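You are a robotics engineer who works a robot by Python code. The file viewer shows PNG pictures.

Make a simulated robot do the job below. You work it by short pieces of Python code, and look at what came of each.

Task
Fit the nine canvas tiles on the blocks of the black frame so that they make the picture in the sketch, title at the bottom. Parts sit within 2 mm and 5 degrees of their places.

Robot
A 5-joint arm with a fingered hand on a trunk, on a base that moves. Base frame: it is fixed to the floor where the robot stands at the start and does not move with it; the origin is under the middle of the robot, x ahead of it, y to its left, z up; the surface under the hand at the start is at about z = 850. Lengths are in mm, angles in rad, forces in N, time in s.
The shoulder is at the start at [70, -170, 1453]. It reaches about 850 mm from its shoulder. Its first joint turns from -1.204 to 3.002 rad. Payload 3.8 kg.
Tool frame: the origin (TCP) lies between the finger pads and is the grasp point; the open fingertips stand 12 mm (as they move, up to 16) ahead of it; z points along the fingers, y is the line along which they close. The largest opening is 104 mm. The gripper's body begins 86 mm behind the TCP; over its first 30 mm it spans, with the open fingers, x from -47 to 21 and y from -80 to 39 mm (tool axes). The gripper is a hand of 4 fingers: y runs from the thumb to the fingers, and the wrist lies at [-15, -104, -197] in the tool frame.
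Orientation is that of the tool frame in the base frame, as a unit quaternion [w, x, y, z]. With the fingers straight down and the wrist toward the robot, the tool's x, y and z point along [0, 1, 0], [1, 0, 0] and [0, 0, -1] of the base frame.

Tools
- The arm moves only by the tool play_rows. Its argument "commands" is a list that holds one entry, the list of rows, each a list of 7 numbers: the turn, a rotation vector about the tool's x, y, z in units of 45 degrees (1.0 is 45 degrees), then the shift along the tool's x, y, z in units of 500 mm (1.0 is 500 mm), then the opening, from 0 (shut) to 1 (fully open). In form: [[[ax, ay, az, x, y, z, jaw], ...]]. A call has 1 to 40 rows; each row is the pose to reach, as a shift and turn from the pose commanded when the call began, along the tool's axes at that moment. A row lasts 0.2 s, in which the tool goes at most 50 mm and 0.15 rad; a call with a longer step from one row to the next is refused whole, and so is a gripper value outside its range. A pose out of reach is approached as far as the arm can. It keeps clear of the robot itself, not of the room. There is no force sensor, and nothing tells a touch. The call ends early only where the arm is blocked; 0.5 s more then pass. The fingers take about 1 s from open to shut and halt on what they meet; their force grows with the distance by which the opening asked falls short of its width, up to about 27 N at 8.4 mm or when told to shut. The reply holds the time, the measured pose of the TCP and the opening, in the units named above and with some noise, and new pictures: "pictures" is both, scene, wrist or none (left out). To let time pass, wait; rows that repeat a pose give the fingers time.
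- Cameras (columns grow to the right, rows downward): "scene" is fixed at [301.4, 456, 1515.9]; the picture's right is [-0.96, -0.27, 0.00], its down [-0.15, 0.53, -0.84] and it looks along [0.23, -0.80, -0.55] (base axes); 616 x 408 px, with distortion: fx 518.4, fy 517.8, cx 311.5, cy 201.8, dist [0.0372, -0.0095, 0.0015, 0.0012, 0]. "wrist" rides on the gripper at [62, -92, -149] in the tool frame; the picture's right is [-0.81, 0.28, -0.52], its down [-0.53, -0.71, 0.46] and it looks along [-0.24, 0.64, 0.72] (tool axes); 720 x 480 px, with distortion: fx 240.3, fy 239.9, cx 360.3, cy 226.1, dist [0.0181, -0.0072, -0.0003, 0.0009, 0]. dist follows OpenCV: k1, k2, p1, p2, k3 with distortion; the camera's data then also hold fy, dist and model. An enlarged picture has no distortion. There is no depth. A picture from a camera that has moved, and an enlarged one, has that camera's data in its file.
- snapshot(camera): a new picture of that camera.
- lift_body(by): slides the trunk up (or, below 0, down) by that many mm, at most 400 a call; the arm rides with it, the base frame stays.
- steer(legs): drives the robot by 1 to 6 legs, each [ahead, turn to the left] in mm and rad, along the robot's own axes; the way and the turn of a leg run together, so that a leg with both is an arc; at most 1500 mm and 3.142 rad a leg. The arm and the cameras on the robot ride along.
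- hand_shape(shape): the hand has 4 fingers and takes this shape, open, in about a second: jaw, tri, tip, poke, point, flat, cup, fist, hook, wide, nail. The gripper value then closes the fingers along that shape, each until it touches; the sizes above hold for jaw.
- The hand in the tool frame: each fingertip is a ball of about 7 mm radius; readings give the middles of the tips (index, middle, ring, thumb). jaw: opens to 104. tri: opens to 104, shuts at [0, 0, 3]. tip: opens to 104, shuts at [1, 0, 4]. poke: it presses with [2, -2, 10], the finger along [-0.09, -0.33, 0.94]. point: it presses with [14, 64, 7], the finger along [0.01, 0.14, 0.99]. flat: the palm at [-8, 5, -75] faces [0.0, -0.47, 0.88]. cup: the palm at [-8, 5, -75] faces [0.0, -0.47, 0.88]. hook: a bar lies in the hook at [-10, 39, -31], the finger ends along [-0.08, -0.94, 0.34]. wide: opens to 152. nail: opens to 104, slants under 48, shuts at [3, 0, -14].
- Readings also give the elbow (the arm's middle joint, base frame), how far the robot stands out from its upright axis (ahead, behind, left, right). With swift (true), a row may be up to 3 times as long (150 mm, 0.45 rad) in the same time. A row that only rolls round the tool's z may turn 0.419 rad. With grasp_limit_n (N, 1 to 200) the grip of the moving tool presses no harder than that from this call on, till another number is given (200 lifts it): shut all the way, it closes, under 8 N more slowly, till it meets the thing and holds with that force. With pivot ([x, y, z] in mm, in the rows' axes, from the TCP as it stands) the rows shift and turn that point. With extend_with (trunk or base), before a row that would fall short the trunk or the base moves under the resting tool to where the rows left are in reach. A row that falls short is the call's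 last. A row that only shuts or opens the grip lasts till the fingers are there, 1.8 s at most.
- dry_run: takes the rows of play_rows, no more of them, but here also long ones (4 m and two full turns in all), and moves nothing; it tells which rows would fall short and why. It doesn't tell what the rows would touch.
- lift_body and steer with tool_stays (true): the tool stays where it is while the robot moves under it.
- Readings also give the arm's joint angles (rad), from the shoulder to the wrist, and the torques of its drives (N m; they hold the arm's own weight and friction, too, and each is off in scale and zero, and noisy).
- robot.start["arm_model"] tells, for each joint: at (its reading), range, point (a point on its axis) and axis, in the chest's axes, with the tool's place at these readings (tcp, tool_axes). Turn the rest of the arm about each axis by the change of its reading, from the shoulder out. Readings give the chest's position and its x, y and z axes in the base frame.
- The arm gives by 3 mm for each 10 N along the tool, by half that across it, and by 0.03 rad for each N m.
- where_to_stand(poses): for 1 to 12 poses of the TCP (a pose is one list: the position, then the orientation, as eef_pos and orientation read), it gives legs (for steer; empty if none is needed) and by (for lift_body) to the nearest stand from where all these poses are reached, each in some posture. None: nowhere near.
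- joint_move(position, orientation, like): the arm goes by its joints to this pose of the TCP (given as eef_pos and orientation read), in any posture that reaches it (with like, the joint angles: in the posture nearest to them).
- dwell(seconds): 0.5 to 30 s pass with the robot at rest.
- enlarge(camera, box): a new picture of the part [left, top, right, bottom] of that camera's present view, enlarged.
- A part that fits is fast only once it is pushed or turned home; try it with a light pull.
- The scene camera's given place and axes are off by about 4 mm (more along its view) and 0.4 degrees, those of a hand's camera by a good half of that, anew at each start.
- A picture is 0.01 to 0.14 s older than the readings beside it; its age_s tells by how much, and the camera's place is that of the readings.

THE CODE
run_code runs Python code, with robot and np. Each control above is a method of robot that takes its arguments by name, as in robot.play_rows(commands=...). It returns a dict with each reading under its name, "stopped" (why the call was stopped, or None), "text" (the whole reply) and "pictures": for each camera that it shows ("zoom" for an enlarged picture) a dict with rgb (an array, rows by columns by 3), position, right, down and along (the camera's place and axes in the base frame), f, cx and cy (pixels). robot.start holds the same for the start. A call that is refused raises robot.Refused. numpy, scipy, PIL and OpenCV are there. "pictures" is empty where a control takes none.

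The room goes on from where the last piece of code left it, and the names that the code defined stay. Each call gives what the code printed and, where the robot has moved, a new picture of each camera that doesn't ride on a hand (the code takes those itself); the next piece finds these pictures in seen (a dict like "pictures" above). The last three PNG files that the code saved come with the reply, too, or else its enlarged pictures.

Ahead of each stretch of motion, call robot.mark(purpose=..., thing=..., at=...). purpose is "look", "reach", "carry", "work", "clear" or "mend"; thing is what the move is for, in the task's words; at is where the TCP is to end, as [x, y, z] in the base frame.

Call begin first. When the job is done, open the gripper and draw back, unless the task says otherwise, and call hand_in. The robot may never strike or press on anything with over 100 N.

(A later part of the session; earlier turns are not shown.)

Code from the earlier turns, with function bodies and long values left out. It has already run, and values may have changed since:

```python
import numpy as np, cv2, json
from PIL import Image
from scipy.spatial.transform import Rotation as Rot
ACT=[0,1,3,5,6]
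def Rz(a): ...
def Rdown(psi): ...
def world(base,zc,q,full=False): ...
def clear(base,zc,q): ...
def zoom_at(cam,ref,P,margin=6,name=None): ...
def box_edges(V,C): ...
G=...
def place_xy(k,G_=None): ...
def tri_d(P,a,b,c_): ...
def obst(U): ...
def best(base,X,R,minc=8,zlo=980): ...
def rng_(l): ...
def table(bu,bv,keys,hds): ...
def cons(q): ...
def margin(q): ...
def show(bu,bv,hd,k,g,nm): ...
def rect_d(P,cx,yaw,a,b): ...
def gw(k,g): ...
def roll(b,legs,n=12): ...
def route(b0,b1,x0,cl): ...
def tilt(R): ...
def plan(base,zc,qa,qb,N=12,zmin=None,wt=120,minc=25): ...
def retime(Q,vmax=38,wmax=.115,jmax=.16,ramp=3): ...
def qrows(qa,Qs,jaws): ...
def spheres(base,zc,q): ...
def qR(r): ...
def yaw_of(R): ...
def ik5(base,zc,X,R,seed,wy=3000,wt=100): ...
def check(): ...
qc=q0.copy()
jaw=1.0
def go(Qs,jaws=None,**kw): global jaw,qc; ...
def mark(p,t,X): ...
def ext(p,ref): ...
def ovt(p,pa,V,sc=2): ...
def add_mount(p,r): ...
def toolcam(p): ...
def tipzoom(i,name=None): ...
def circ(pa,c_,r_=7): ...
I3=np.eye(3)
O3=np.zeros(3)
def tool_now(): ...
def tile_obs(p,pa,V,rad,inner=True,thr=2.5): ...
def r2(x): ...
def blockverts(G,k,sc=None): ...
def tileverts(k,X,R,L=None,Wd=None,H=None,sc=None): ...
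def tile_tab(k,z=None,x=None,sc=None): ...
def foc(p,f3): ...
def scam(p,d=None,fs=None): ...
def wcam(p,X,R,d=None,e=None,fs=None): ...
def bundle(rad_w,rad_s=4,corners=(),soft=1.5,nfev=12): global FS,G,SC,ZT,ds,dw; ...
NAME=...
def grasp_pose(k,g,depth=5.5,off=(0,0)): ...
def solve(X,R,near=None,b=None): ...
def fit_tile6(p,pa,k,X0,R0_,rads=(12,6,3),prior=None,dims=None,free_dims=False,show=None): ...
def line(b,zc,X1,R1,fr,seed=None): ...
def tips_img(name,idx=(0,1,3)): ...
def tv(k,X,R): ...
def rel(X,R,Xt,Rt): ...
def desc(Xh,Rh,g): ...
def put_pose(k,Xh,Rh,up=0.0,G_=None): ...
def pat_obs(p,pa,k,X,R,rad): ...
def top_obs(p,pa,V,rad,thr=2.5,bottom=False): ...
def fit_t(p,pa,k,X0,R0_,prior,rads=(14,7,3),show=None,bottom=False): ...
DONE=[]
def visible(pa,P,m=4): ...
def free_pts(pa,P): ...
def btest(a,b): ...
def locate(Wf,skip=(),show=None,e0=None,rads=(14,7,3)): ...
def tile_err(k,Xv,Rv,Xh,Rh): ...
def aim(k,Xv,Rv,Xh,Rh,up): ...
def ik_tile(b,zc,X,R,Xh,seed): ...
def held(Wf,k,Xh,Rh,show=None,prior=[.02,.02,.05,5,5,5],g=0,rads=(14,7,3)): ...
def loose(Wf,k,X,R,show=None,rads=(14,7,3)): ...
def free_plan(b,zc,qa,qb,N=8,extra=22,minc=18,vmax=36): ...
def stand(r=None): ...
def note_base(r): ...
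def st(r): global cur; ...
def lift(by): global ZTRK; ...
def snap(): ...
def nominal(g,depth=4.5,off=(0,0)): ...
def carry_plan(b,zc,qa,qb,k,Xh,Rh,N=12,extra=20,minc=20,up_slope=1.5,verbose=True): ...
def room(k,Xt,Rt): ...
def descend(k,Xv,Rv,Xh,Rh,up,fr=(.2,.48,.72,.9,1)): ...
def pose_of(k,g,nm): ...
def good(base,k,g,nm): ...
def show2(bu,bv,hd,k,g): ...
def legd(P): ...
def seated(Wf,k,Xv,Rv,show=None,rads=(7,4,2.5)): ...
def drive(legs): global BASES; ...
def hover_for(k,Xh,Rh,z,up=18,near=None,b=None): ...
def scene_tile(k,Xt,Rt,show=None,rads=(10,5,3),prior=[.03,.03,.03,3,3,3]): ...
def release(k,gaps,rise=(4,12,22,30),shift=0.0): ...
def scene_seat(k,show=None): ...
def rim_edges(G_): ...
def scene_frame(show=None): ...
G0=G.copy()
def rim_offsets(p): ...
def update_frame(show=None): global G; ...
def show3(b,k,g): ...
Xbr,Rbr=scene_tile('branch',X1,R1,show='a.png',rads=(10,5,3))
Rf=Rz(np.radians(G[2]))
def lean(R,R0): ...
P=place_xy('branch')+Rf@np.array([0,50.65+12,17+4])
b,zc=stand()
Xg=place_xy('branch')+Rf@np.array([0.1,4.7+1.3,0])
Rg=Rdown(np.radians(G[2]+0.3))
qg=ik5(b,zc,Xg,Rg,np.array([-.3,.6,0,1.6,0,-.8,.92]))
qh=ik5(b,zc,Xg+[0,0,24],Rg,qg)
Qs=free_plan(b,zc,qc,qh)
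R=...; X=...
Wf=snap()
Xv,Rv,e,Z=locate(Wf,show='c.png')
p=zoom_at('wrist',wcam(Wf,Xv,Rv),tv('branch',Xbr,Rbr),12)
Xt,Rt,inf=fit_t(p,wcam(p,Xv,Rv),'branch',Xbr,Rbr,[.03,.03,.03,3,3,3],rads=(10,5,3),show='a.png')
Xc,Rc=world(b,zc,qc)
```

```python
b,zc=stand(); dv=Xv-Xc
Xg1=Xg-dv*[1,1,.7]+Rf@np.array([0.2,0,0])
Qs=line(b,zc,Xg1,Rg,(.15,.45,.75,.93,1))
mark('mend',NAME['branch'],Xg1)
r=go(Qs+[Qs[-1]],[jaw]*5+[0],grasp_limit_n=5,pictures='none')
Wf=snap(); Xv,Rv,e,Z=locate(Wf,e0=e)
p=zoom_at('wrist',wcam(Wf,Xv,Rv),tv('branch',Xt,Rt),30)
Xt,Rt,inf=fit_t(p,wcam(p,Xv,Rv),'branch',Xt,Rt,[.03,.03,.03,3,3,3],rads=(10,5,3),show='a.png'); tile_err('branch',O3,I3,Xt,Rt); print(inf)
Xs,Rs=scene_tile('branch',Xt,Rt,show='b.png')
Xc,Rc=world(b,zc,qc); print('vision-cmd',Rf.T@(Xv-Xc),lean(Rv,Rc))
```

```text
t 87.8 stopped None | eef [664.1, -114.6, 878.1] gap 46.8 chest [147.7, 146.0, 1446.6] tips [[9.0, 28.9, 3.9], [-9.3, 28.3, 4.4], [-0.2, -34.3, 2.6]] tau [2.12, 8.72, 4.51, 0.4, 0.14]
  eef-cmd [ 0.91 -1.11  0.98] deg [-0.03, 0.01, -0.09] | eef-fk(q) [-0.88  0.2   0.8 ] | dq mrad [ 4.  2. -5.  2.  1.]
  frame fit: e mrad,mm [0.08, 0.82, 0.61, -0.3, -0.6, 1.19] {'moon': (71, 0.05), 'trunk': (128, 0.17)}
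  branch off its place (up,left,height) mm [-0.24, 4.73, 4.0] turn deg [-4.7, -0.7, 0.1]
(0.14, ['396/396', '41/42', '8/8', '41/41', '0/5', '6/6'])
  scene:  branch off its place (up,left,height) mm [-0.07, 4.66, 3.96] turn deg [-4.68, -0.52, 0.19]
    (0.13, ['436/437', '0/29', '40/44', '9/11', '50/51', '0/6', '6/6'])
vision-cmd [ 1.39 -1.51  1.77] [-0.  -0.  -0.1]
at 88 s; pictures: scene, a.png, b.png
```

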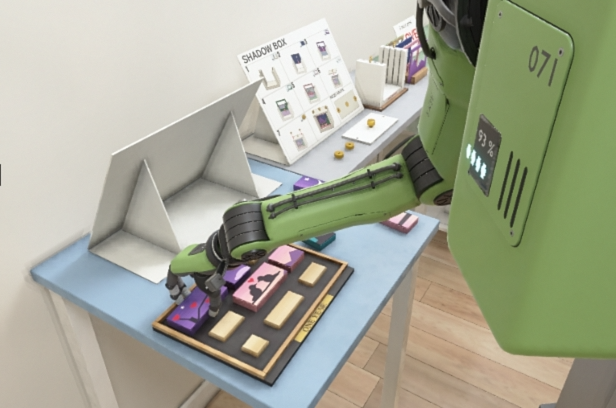

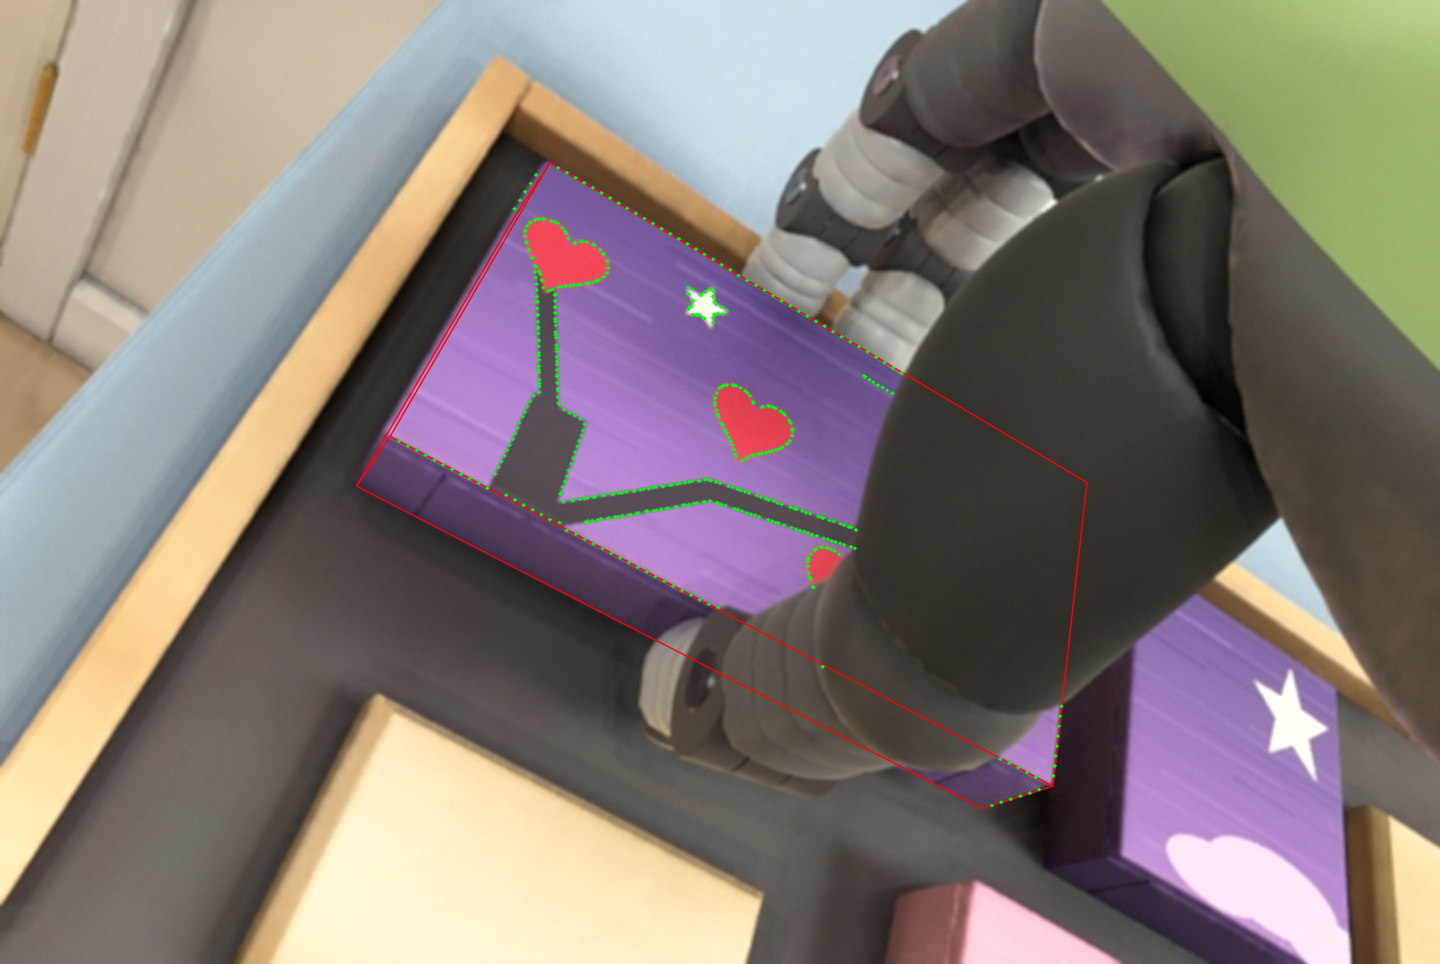

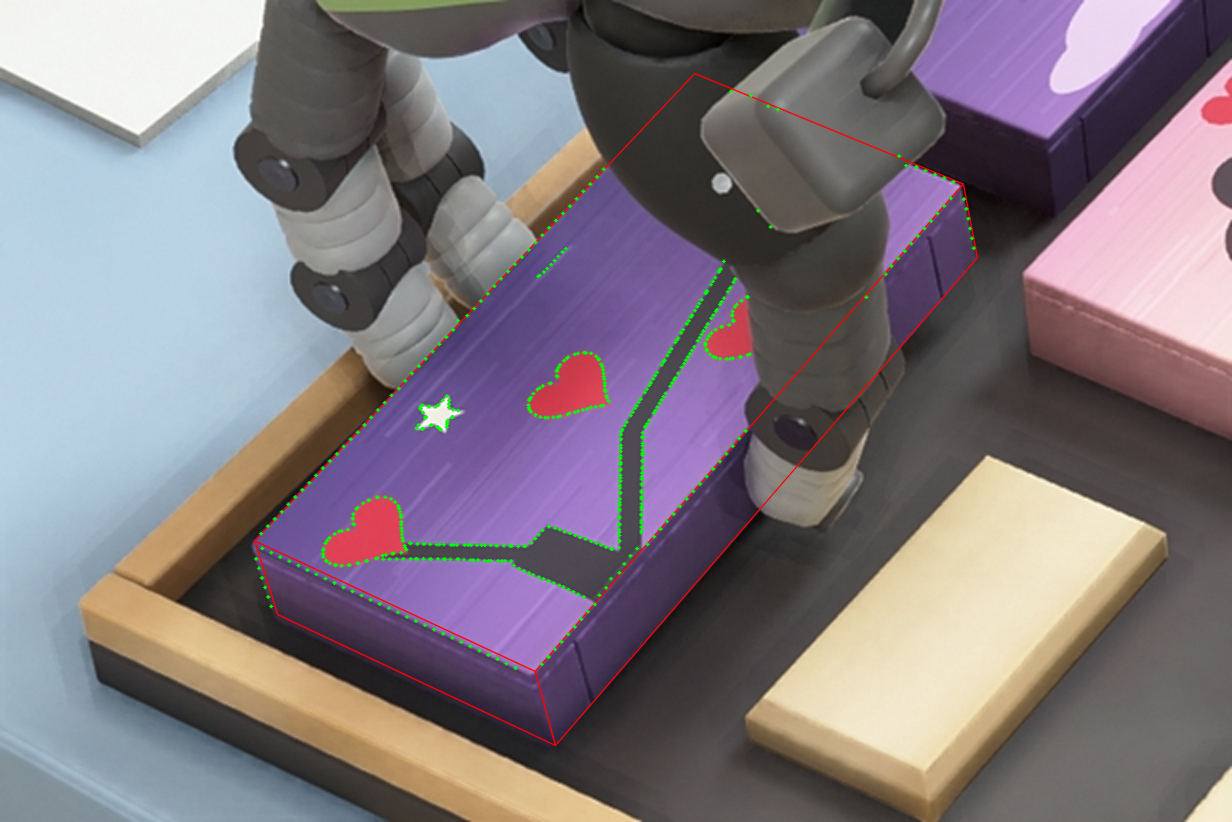

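```python
b,zc=stand(); Xc,Rc=world(b,zc,qc)
X1=Xc+Rf@np.array([0.1,-4.9,0.4])
Qs=line(b,zc,X1,Rc,((.3,.3,1),(.75,.75,1),1))
mark('mend',NAME['branch'],X1)
r=go(Qs,pictures='none')
Xs,Rs=scene_tile('branch',Xs+Rf@np.array([0,-4.7,0.3]),Rs,show='b.png')
update_frame(); print(G[:3],G[:3]-G0[:3])
```

```text
t 88.9 stopped None | eef [662.2, -118.9, 878.1] gap 46.1 chest [147.8, 146.0, 1446.6] tips [[9.0, 28.9, 3.9], [-9.3, 28.3, 4.4], [-0.2, -34.3, 2.6]] tau [2.71, 9.71, 4.37, 0.29, 0.18]
  eef-cmd [ 0.01 -0.63  0.58] deg [0.1, 0.02, -0.09] | eef-fk(q) [-0.96  0.3   1.89] | dq mrad [ 4. -1. -9.  4. -1.]
  scene:  branch off its place (up,left,height) mm [-0.06, 0.12, 4.08] turn deg [-3.86, -0.8, -0.11]
    (0.12, ['438/438', '0/29', '37/43', '6/9', '51/51', '0/6', '5/6'])
  frame moved since the start by (up,left) mm [0.27, 0.45] deg 0.044 485
[ 581.38 -181.96  -12.79] [0.36 0.38 0.04]
at 89 s; pictures: scene, b.png
```

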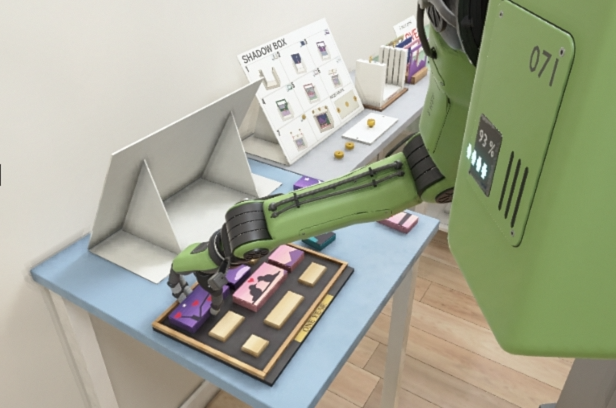

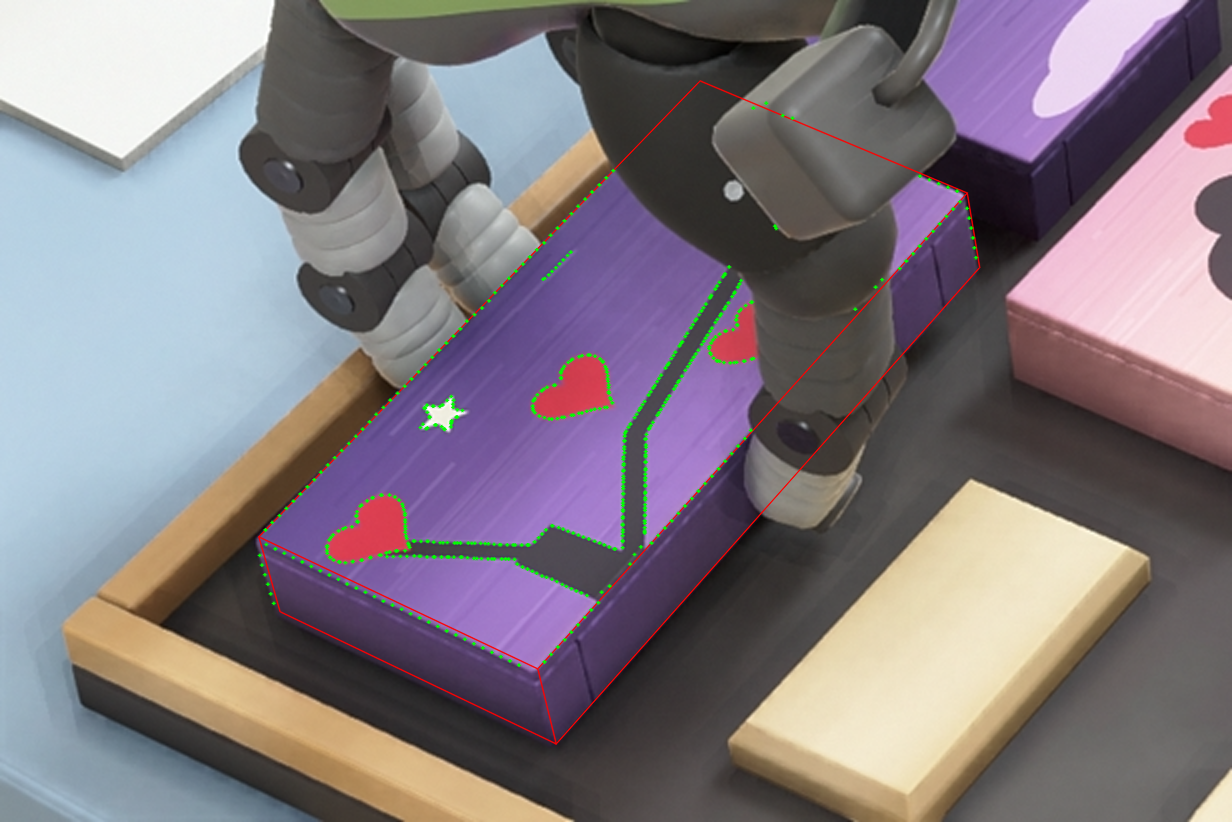

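```python
DONE.remove('branch')
r=release('branch',[54,54,54,60,70],rise=(5,15,28,38))
for k in DONE: scene_seat(k,show='a.png' if k=='branch' else None)
update_frame()
```

```text
tilt rising [4.4, 4.6, 5.0, 5.6, 6.0] margin 0.77
t 91.0 stopped None | eef [662.8, -120.0, 916.9] gap 70.3 chest [147.7, 146.0, 1446.6] tips [[9.3, 41.6, 4.2], [-9.1, 42.0, 3.9], [1.1, -42.7, 3.3]] tau [2.37, 10.2, 4.25, 0.31, 0.18]
  eef-cmd [ 0.63 -1.76  1.38] deg [0.2, -0.14, -0.09] | eef-fk(q) [-0.24 -1.07  2.19] | dq mrad [ 2. -0. -6.  5.  4.]
  scene:  hill off its place (up,left,height) mm [-0.45, 0.64, 0.3] turn deg [0.21, -0.4, -0.59]
    (0.28, ['93/93', '33/46', '0/37', '44/44', '37/37', '9/9', '11/11'])
  scene:  birds off its place (up,left,height) mm [0.02, -0.01, 0.06] turn deg [0.01, -0.06, -0.58]
    (0.13, ['503/503', '31/31', '53/57', '30/30', '58/58', '7/7', '7/7'])
  scene:  cloud off its place (up,left,height) mm [0.02, 0.26, 0.78] turn deg [0.27, -0.34, 0.08]
    (0.4, ['151/151', '23/25', '7/41', '42/42', '0/5', '10/10'])
  scene:  branch off its place (up,left,height) mm [0.25, -0.42, -0.18] turn deg [0.22, -0.33, 0.31]
    (0.11, ['516/520', '0/21', '56/59', '10/13', '62/62', '0/7', '4/7'])
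  frame moved since the start by (up,left) mm [0.27, 0.44] deg 0.042 520
at 91 s; pictures: scene, a.png
```

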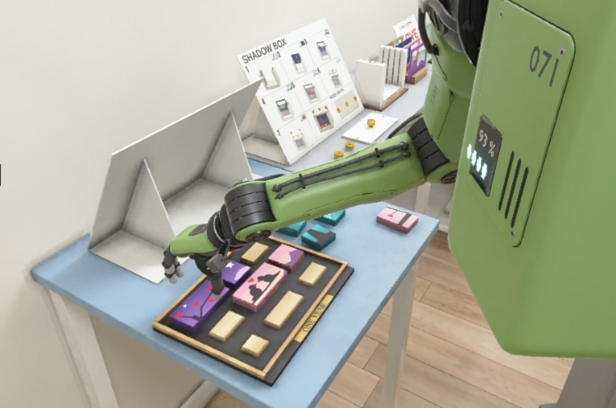

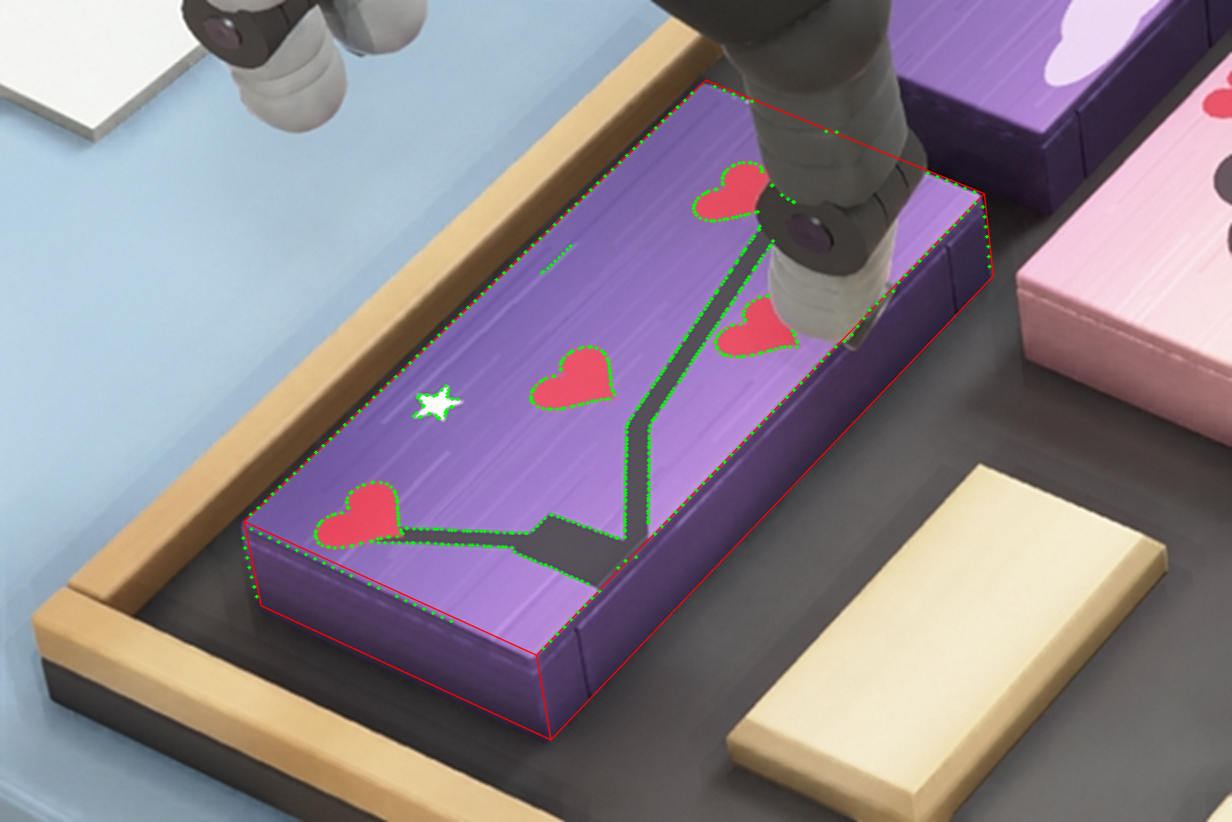

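```python
b,zc=stand()
for hd in np.linspace(21.4,12,5):
    bb=np.array([b[0],b[1],np.radians(hd)]); X,R=world(bb,zc,qc); print(round(hd,1),X.round(0),round(clear(bb,zc,qc)))
for hd in (14,13,12):
    bb=np.array([b[0],b[1],np.radians(hd)])
    for k,g in (('refl',-90),('reeds',0),('root',0),('root',-90),('moon',90),('moon',0),('trunk',-90),('trunk',0),('trunk',90)): show3(bb,k,g)
    print()
```

```text
21.4 [ 662. -118.  916.] 75
19.0 [ 651. -139.  916.] 75
16.7 [ 639. -159.  916.] 75
14.4 [ 626. -179.  916.] 75
12.0 [ 612. -199.  916.] 75
refl   -90 hd 14.0 | [-0.89, 1.27, 1.07, 0.2, 1.66] z1362 m0.26 [2.4, 2.5, 0.2, 105.4] | [-0.29, 0.57, 1.53, -1.56, 2.11] z1472 m0.45 [0.8, 0.7, 0.2, 141.1] 
reeds    0 hd 14.0 | [0.28, 0.67, 0.53, -0.98, 1.7] z1474 m0.49 [1.4, 1.4, 0.2, 51.3] | [-0.66, 0.73, 1.93, -0.77, 1.07] z1420 m0.49 [0.8, 0.1, 0.2, 105.5] [-0.83, 1.09, 2.18, -0.92, 1.45] z1345 m0.32 [1.3, 0.3, 0.1, 56.7] 
root     0 hd 14.0 | [-0.85, 1.13, 1.43, -0.28, 1.66] z1408 m0.30 [1.4, 1.1, 0.1, 94.7] | [-0.51, 0.55, 2.23, -1.21, 0.87] z1347 m0.28 [0.9, 0.5, 0.4, 100.0] 
root   -90 hd 14.0 | [0.18, 0.58, 0.46, -0.99, 2.03] z1540 m0.42 [1.2, 1.7, 0.0, 44.7] | 
moon    90 hd 14.0 | [-0.97, 1.55, 0.61, 0.68, 1.93] z1211 m0.18 [3.3, 1.5, 0.5, 145.0] | [-1.05, 1.86, 1.15, 1.02, 0.91] z1248 m0.10 [2.3, 1.9, 0.3, 160.5] 
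moon     0 hd 14.0 | | [-1.0, 1.64, 1.71, -0.41, 2.02] z1328 m0.16 [7.4, 12.2, 0.3, 70.0] 
trunk  -90 hd 14.0 | [-0.72, 0.89, 0.68, 0.44, 1.33] z1461 m0.44 [1.7, 1.6, 0.4, 76.5] | 
trunk    0 hd 14.0 | | [-0.29, 0.42, 1.66, -0.82, 0.7] z1466 m0.82 [0.8, 0.3, 0.5, 147.8] 
trunk   90 hd 14.0 | | [-0.96, 1.99, 1.82, 0.38, 1.06] z1260 m0.19 [4.1, 4.2, 0.3, 133.0] 

refl   -90 hd 13.0 | [-0.9, 1.3, 1.1, 0.19, 1.67] z1357 m0.25 [2.6, 2.6, 0.2, 106.7] | [-0.29, 0.57, 1.57, -1.6, 2.1] z1461 m0.41 [0.9, 0.7, 0.2, 143.6] 
reeds    0 hd 13.0 | [0.27, 0.67, 0.59, -1.02, 1.7] z1468 m0.56 [1.2, 1.3, 0.2, 56.5] | [-0.58, 0.61, 1.79, -0.69, 0.92] z1457 m0.58 [0.8, 0.1, 0.3, 129.2] [-0.88, 1.24, 2.24, -0.95, 1.6] z1321 m0.27 [1.8, 0.7, 0.2, 45.0] 
root     0 hd 13.0 | [-0.86, 1.17, 1.46, -0.3, 1.69] z1399 m0.29 [1.5, 1.2, 0.1, 91.8] | [-0.48, 0.52, 2.23, -1.21, 0.82] z1348 m0.29 [1.0, 0.5, 0.4, 104.0] 
root   -90 hd 13.0 | [0.16, 0.58, 0.53, -1.04, 2.03] z1535 m0.50 [1.0, 1.4, 0.0, 50.7] | 
moon    90 hd 13.0 | [-0.97, 1.57, 0.63, 0.67, 1.94] z1208 m0.18 [3.3, 1.5, 0.5, 146.9] | [-1.05, 1.88, 1.16, 1.02, 0.92] z1242 m0.11 [2.3, 1.9, 0.3, 160.0] 
moon     0 hd 13.0 | | [-1.0, 1.67, 1.72, -0.42, 2.05] z1322 m0.15 [5.5, 9.4, 0.1, 70.7] 
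trunk  -90 hd 13.0 | [-0.73, 0.9, 0.72, 0.41, 1.34] z1458 m0.42 [1.7, 1.6, 0.3, 79.5] | 
trunk    0 hd 13.0 | | [-0.27, 0.4, 1.65, -0.82, 0.67] z1468 m0.80 [0.8, 0.3, 0.5, 148.1] 
trunk   90 hd 13.0 | | [-0.94, 2.02, 1.83, 0.38, 1.08] z1252 m0.21 [4.1, 4.0, 0.3, 133.2] 

refl   -90 hd 12.0 | [-0.91, 1.32, 1.12, 0.17, 1.68] z1352 m0.25 [2.7, 2.8, 0.2, 107.9] | [-0.28, 0.58, 1.62, -1.64, 2.08] z1449 m0.37 [0.9, 0.7, 0.1, 145.8] 
reeds    0 hd 12.0 | [0.26, 0.67, 0.65, -1.07, 1.69] z1460 m0.62 [1.1, 1.1, 0.2, 62.0] | [-0.51, 0.53, 1.66, -0.62, 0.82] z1486 m0.64 [0.7, 0.1, 0.4, 137.6] [-0.91, 1.36, 2.28, -0.97, 1.7] z1307 m0.23 [2.4, 1.3, 0.4, 39.8] 
root     0 hd 12.0 | [-0.88, 1.21, 1.49, -0.31, 1.71] z1390 m0.27 [1.6, 1.4, 0.1, 88.7] | [-0.46, 0.49, 2.22, -1.21, 0.78] z1349 m0.29 [1.0, 0.5, 0.4, 107.8] 
root   -90 hd 12.0 | [0.14, 0.58, 0.61, -1.09, 2.02] z1529 m0.57 [0.9, 1.3, 0.0, 57.1] | 
moon    90 hd 12.0 | [-0.98, 1.59, 0.65, 0.66, 1.95] z1205 m0.18 [3.3, 1.6, 0.5, 148.7] | [-1.04, 1.9, 1.17, 1.02, 0.93] z1236 m0.12 [2.3, 1.8, 0.3, 159.6] 
moon     0 hd 12.0 | | [-1.01, 1.71, 1.73, -0.42, 2.07] z1317 m0.14 [4.0, 7.3, 0.0, 71.6] 
trunk  -90 hd 12.0 | [-0.74, 0.92, 0.77, 0.39, 1.34] z1454 m0.41 [1.6, 1.5, 0.3, 82.4] | 
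trunk    0 hd 12.0 | | [-0.25, 0.38, 1.64, -0.82, 0.64] z1470 m0.78 [0.8, 0.3, 0.5, 148.3] 
trunk   90 hd 12.0 | | [-0.92, 2.04, 1.84, 0.39, 1.1] z1243 m0.23 [4.2, 3.8, 0.3, 133.5]
at 91 s; pictures: none, as the robot has not moved
```

```python
k='refl'; g=-90
Xp,Rp=grasp_pose(k,g,4.5)
mark('reach',NAME[k],Xp)
r=drive([[0,np.radians(13-21.38)]])
b,zc=stand()
for kk,gg in (('refl',-90),('reeds',0),('root',0),('moon',90)): show3(b,kk,gg)
print(r['text'][:900])
```

```text
t 92.2 stopped None | eef [618.6, -191.4, 917.3] gap 70.3 chest [148.5, 145.9, 1447.3] tips [[9.3, 41.6, 4.2], [-9.1, 42.0, 3.9], [1.1, -42.7, 3.3]] tau [2.58, 9.34, 4.47, 0.2, 0.11]
  base [148.7, 144.0, 0.222] 12.93 [105.05 179.73]
  eef-cmd [ 0.37 -0.67  1.78] deg [0.07, -0.08, -0.16] | eef-fk(q) [0.03 0.33 1.99] | dq mrad [-0.  2. -3.  3.  6.]
refl   -90 hd 12.9 | [-0.9, 1.3, 1.1, 0.19, 1.67] z1357 m0.25 [2.6, 2.6, 0.2, 106.8] | [-0.29, 0.57, 1.58, -1.6, 2.1] z1460 m0.41 [0.9, 0.7, 0.2, 143.8] 
reeds    0 hd 12.9 | [0.27, 0.67, 0.59, -1.02, 1.69] z1468 m0.56 [1.2, 1.3, 0.2, 56.7] | [-0.57, 0.61, 1.78, -0.69, 0.92] z1458 m0.58 [0.8, 0.1, 0.3, 129.7] [-0.88, 1.24, 2.24, -0.95, 1.6] z1321 m0.27 [1.8, 0.7, 0.2, 45.1] 
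root     0 hd 12.9 | [-0.86, 1.17, 1.46, -0.3, 1.69] z1399 m0.29 [1.5, 1.2, 0.1, 91.8] | [-0.48, 0.52, 2.23, -1.21, 0.82] z1348 m0.29 [1.0, 0.5, 0.4, 104.0] 
moon    90 hd 12.9 | [-0.97, 1.57, 0.63, 0.67, 1.94] z1208 m0.18 [3.3, 1.5, 0.5, 147.0] | [-1.05, 1.88, 1.16, 1.02, 0.92] z1242 m0.11 [2.3, 1.9, 0.3, 160.0] 
t: 92.2
eef_pos: [618.6, -191.4, 917.3]
orientation: [0.052, 0.824, 0.565, 0.006]
finger_gap: 70.3
shape: tri
fingertips: [[9.3, 41.6, 4.2], [-9.1, 42.0, 3.9], [-24.2, -6.7, -55.8], [1.1, -42.7, 3.3]]
joint angles: [-0.353, 0.677, 0.0, 1.74, 0.0, -0.878, 0.988]
joint torques: [2.58, 9.34, -0.51, 4.47, 0.09, 0.2, 0.11]
elbow: [239.2, -222.9, 1188.2]
trunk travel left (down, up): [-900.0, 40.0]
robot x, y, heading: [148.7, 144.0, 0.222]
stands out: [440.0, 272.0, 309.0, 486.0]
chest position: [148.5, 145.9, 1447.3]
chest axes: [[0.9747, 0.2237, -0.0006], [-0.2237, 0.9747, 0.0], [0.0005, 0.0001, 1.0]]
at 92 s; pictures: scene
```

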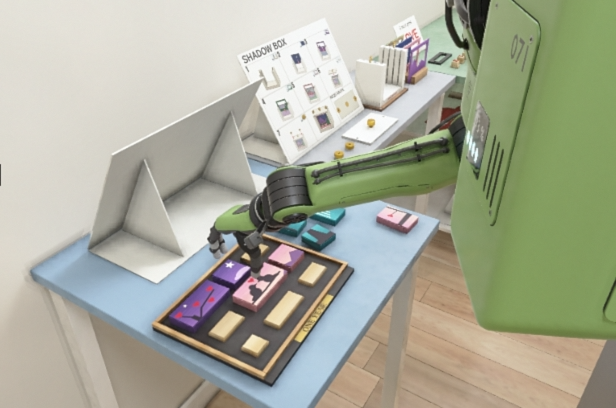

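```python
ZTRK=1447.0
b,zc=stand()
qp,zp=solve(Xp,Rp); print(qp[ACT],zp)
Qs=free_plan(b,zc,qc,qp)
jw=list(np.interp(np.arange(1,len(Qs)+1),[0,len(Qs)*.6],[jaw,89/104]))
jw=[jaw]*2+[89/104]*(len(Qs)-2)
r=go(Qs,jw,pictures='none')
Wf=snap(); Image.fromarray(Wf['rgb']).resize((1440,960),Image.LANCZOS).save('b.png')
Xv,Rv,e,Z=locate(Wf)
dX,dy=loose(Wf,k,Xv,Rv,show='a.png')
Xc,Rc=world(b,zc,qc); print('vision-cmd',(Xv-Xc),lean(Rv,Rc),'-> tile in command frame',dX-(Xv-Xc))
```

```text
[-0.9   1.3   1.1   0.19  1.67] 1356.754256399911
  rows 11 max tilt 9.0 tips low [901.0, 899.0, 899.0, 899.0, 901.0, 906.0, 912.0, 921.0, 932.0, 941.0, 946.0] min clr 77.0
t 94.9 stopped None | eef [527.8, -464.5, 956.2] gap 90.0 chest [147.3, 145.4, 1447.3] tips [[9.0, 50.9, 5.1], [-9.8, 51.1, 4.4], [0.1, -52.7, 3.6]] tau [0.01, 11.31, -1.75, -0.18, 0.11]
  eef-cmd [ 1.13 -0.05 -0.43] deg [0.2, -0.43, -0.18] | eef-fk(q) [ 0.85  1.47 -0.05] | dq mrad [10. -8. -8.  3. -6.]
  frame fit: e mrad,mm [-1.98, -3.47, -0.9, -0.62, 2.14, 0.31] {'moon': (185, 0.17), 'refl': (157, 0.47)}
  refl seen off by [-0.0, 1.01, 0.25] -0.26 (0.12, ['350/350', '40/42', '45/48', '35/35', '4/4', '1/5'])
vision-cmd [-0.35  1.2  -0.1 ] [ 0.1 -0.6 -0.2] -> tile in command frame [ 0.35 -0.19  0.34]
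at 95 s; pictures: scene, b.png, a.png
```

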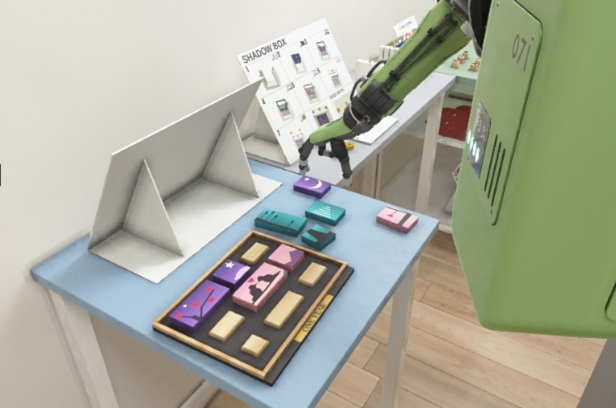

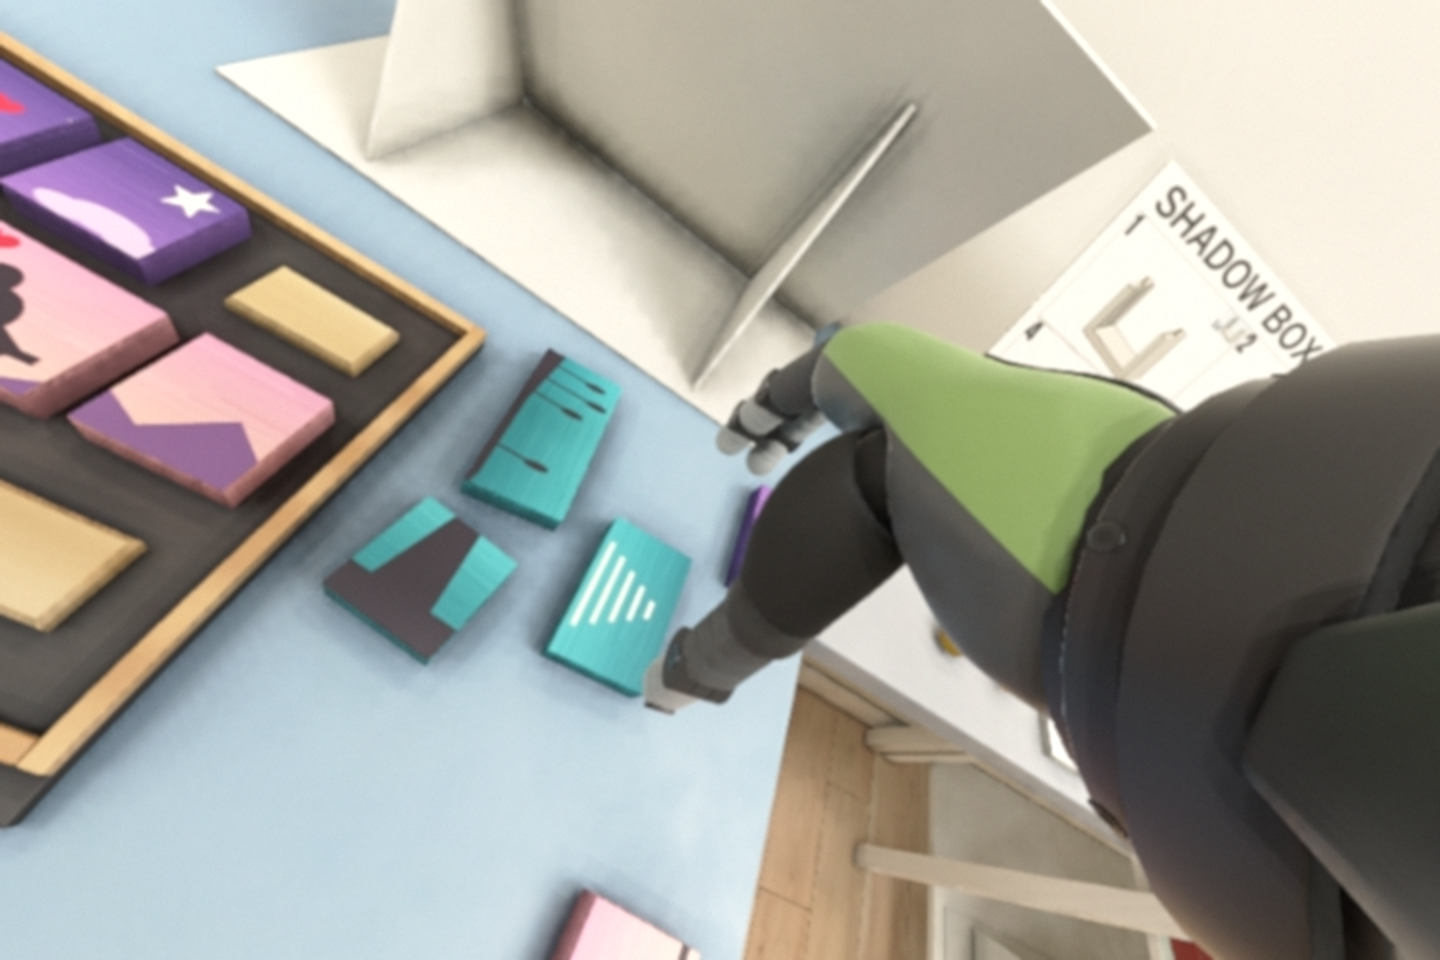

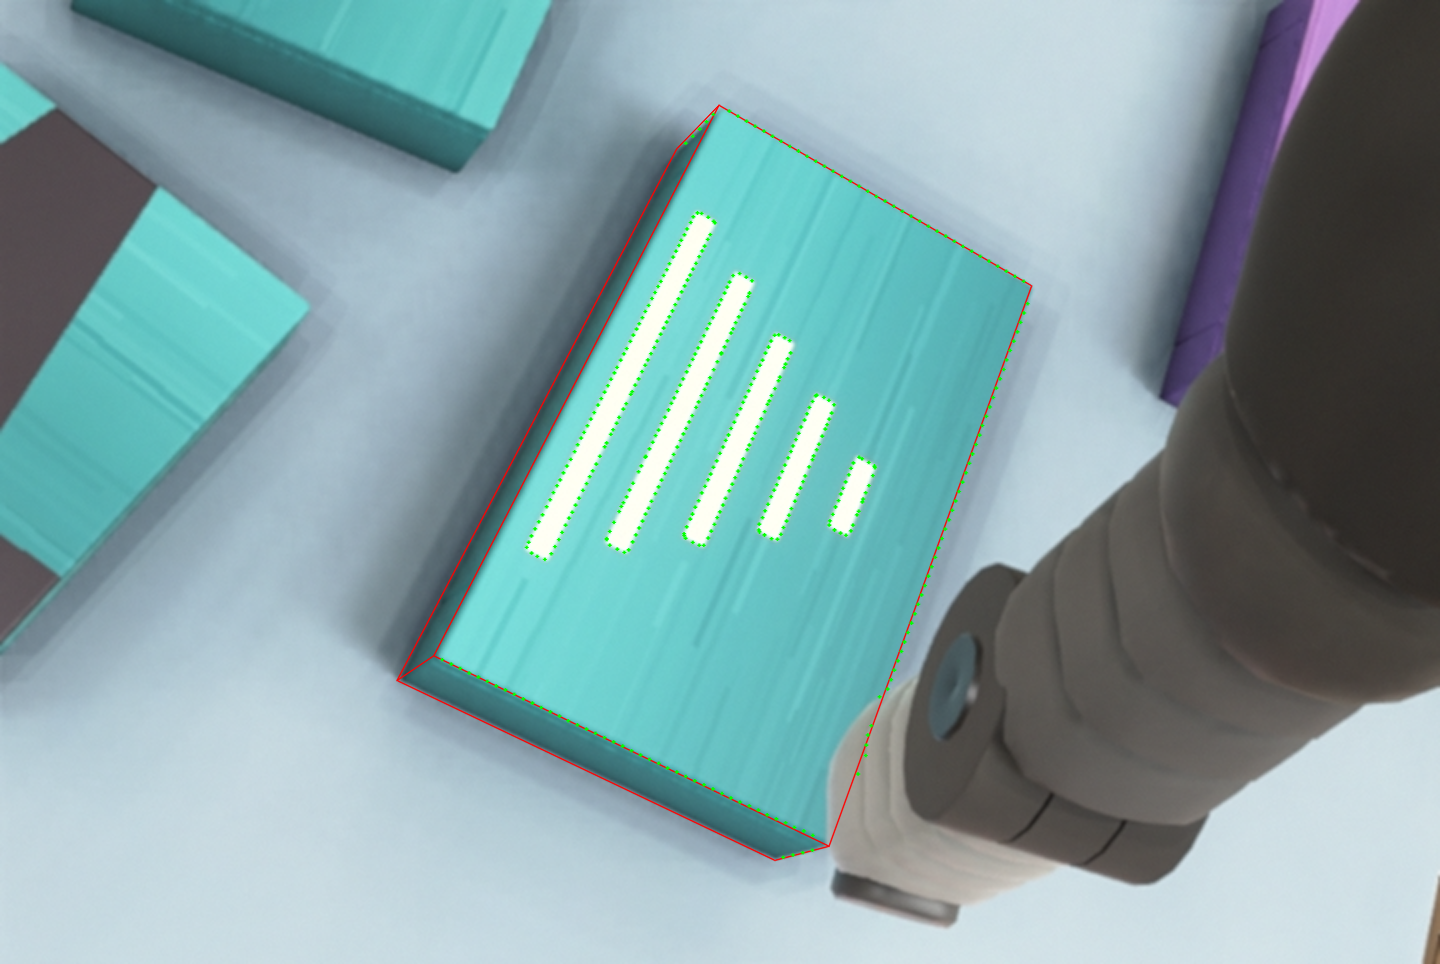

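```python
r=lift(zp-zc+0.5)
r=go([qc],[0],grasp_limit_n=8,pictures='none')
Wf=snap(); Xh,Rh=held(Wf,k,*nominal(g,4.0),show='a.png',g=g)
b,zc=stand()
qh,zh=hover_for(k,Xh,Rh,None,up=18,near=np.array([-.29,.57,0,1.58,0,-1.6,2.1]))
print(zh-zc)
Qs=carry_plan(b,zh,qc,qh,k,Xh,Rh)
```

```text
t 96.5 stopped None | eef [526.9, -465.0, 868.0] gap 90.0 chest [148.1, 146.5, 1359.2] tips [[9.0, 50.9, 5.1], [-9.8, 51.1, 4.4], [0.1, -52.7, 3.6]] tau [0.12, 11.5, -1.34, -0.21, 0.11]
  eef-cmd [ 0.14 -0.85  1.12] deg [-0.05, -0.48, -0.19] | eef-fk(q) [-0.51 -0.47  2.07] | dq mrad [ 12. -10.  -5.  -0.  -7.]
t 98.2 stopped None | eef [527.4, -465.5, 867.2] gap 70.5 chest [148.3, 146.0, 1359.2] tips [[7.5, 42.1, 4.0], [-8.5, 42.3, 3.9], [0.0, -44.9, 2.8]] tau [-0.32, 11.68, -1.56, -0.13, 0.15]
  eef-cmd [ 0.54 -1.38  0.32] deg [-0.05, -0.48, -0.19] | eef-fk(q) [-0.5  -0.6   1.13] | dq mrad [ 13. -10.  -5.  -2.  -9.]
  in hand: top middle [-0.37, 0.79, 1.28] turn deg [-0.09, 0.24, -0.39] (0.3, ['342/350', '21/28', '0/3', '31/32', '59/59', '7/7'])
  put: level at chest 1463.1; at chest 1463.1 tilt on seat 0.0, in hover 1.2; margins 0.41 0.35 [-0.29, 0.59, 1.62, -1.66, 2.11]
105.8035884074252
  [ 631. -305.  968.] tilt 1 yaw -16 low 950 clr 125 room 86.8
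  [ 632. -297.  961.] tilt 2 yaw -20 low 942 clr 118 room 77.4
  [ 633. -284.  951.] tilt 3 yaw -26 low 931 clr 109 room 64.3
  [ 632. -270.  943.] tilt 4 yaw -32 low 922 clr 102 room 55.7
  [ 630. -257.  937.] tilt 5 yaw -39 low 916 clr 98 room 49.2
  [ 628. -243.  933.] tilt 6 yaw -45 low 911 clr 94 room 44.4
  [ 624. -229.  931.] tilt 7 yaw -52 low 908 clr 93 room 41.4
  [ 619. -215.  930.] tilt 7 yaw -58 low 907 clr 92 room 39.8
  [ 613. -202.  929.] tilt 8 yaw -65 low 906 clr 91 room 33.7
  [ 607. -188.  929.] tilt 7 yaw -71 low 906 clr 91 room 32.0
  [ 599. -173.  928.] tilt 7 yaw -78 low 905 clr 89 room 31.4
  [ 590. -159.  926.] tilt 6 yaw -84 low 903 clr 86 room 29.8
  [ 579. -144.  920.] tilt 5 yaw -91 low 899 clr 80 room 25.6
  [ 565. -130.  910.] tilt 3 yaw -97 low 890 clr 69 room 16.7
  [ 554. -120.  901.] tilt 2 yaw -101 low 882 clr 58 room 11.3
  [ 548. -115.  895.] tilt 1 yaw -103 low 877 clr 52 room 9.1
at 98 s; pictures: scene, a.png
```

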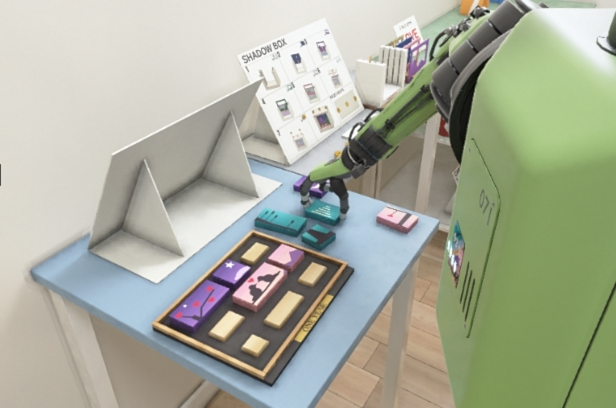

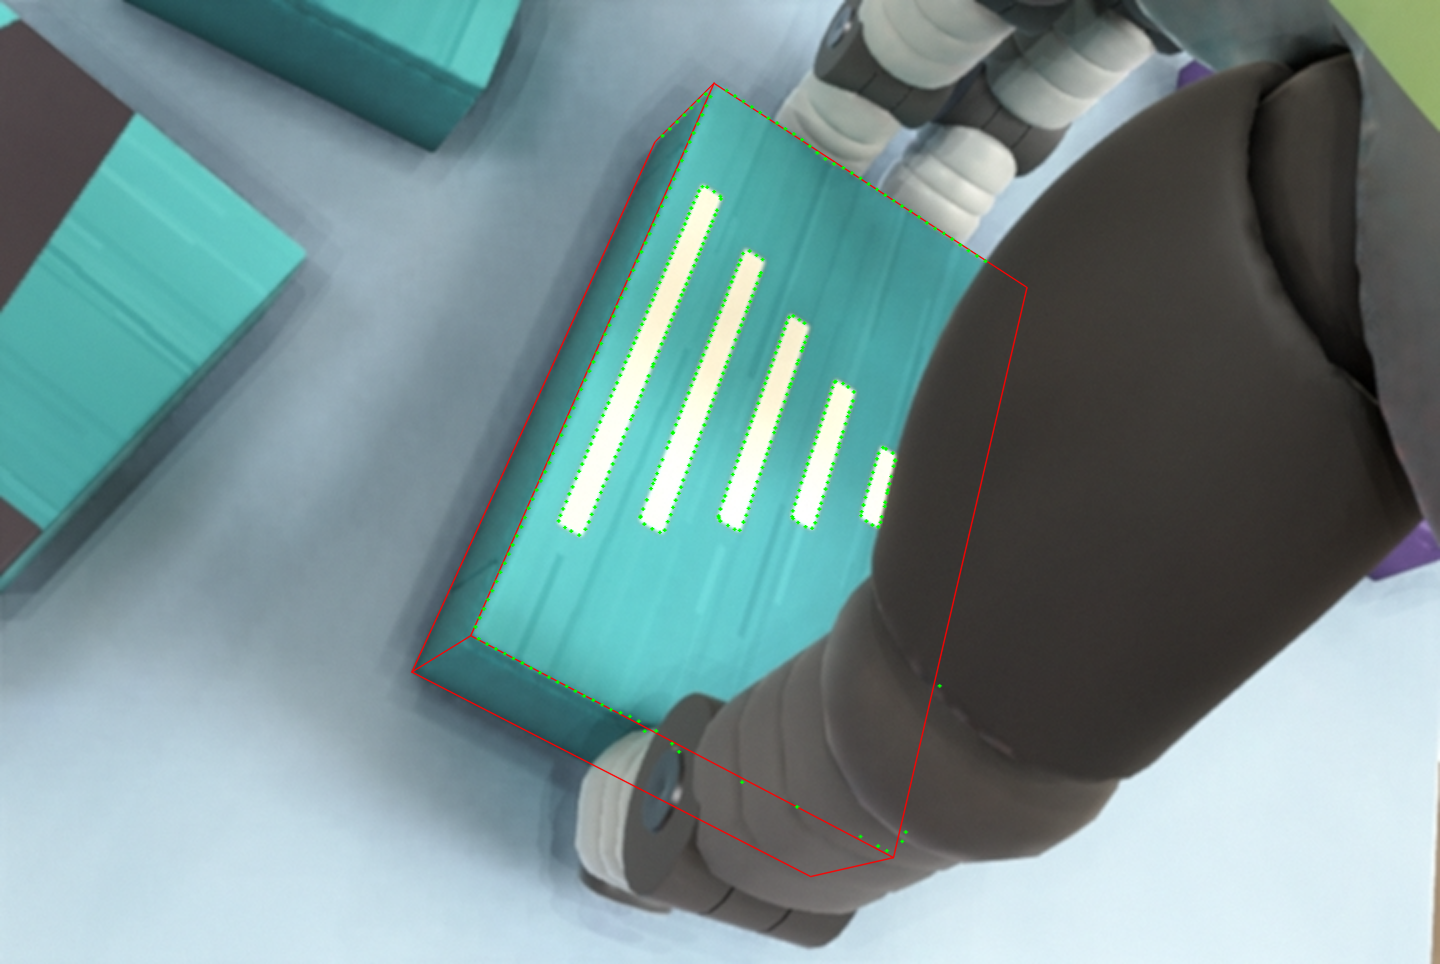

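```python
ZTRK=1359.1
mark('carry',NAME[k],put_pose(k,Xh,Rh)[0])
r=lift(zh-ZTRK)
Wf=snap(); Xh,Rh=held(Wf,k,Xh,Rh,g=g,rads=(7,4,3))
r=go(Qs,pictures='none')
Wf=snap(); Xh,Rh=held(Wf,k,Xh,Rh,g=g,rads=(7,4,3),show='a.png')
Image.fromarray(Wf['rgb']).resize((1440,960),Image.LANCZOS).save('b.png')
Xv,Rv,e,Z=locate(Wf,skip=(k,))
tile_err(k,Xv,Rv,Xh,Rh)
Xs,Rs=scene_tile(k,Xv+Rv@Xh,Rv@Rh,show='c.png')
```

```text
t 99.9 stopped None | eef [525.7, -465.2, 970.5] gap 70.3 chest [147.5, 144.5, 1462.4] tips [[7.5, 42.1, 4.0], [-8.6, 43.9, 4.5], [0.0, -44.9, 2.8]] tau [-0.42, 12.17, -1.84, -0.02, 0.2]
  eef-cmd [-1.06 -0.8  -2.19] deg [0.04, -0.41, -0.19] | eef-fk(q) [-0.67  0.18 -1.24] | dq mrad [ 8. -8. -5. -0. -6.]
  in hand: top middle [-0.28, 0.82, 1.41] turn deg [-0.16, 0.39, -0.19] (0.37, ['346/350', '21/27', '31/32', '53/58', '7/7'])
t 103.6 stopped None | eef [500.1, -254.4, 894.6] gap 71.5 chest [147.6, 145.0, 1462.4] tips [[8.5, 41.8, 3.9], [-8.6, 43.9, 4.5], [0.0, -44.9, 2.8]] tau [2.14, 9.12, 3.7, -0.33, 0.1]
  eef-cmd [ 1.43  0.37 -0.53] deg [0.07, -0.31, 0.09] | eef-fk(q) [0.08 0.04 0.02] | dq mrad [ 1. -1. -2.  6.  1.]
  in hand: top middle [-0.31, 0.58, 1.21] turn deg [-0.23, 1.34, -0.5] (0.25, ['345/350', '26/33', '4/5', '30/32', '54/59', '3/4', '7/7'])
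  frame fit: e mrad,mm [1.16, 0.49, 0.03, 1.84, -0.28, 0.1] {'moon': (172, 0.17), 'reeds': (79, 0.08)}
  refl off its place (up,left,height) mm [3.52, 0.62, 17.63] turn deg [-1.05, -1.6, 0.21]
  scene:  refl off its place (up,left,height) mm [3.03, 2.27, 19.2] turn deg [-0.61, -1.94, 0.44]
    (0.32, ['242/245', '17/20', '24/35', '20/23', '2/20', '0/9', '0/9'])
at 104 s; pictures: scene, a.png, b.png, c.png
```

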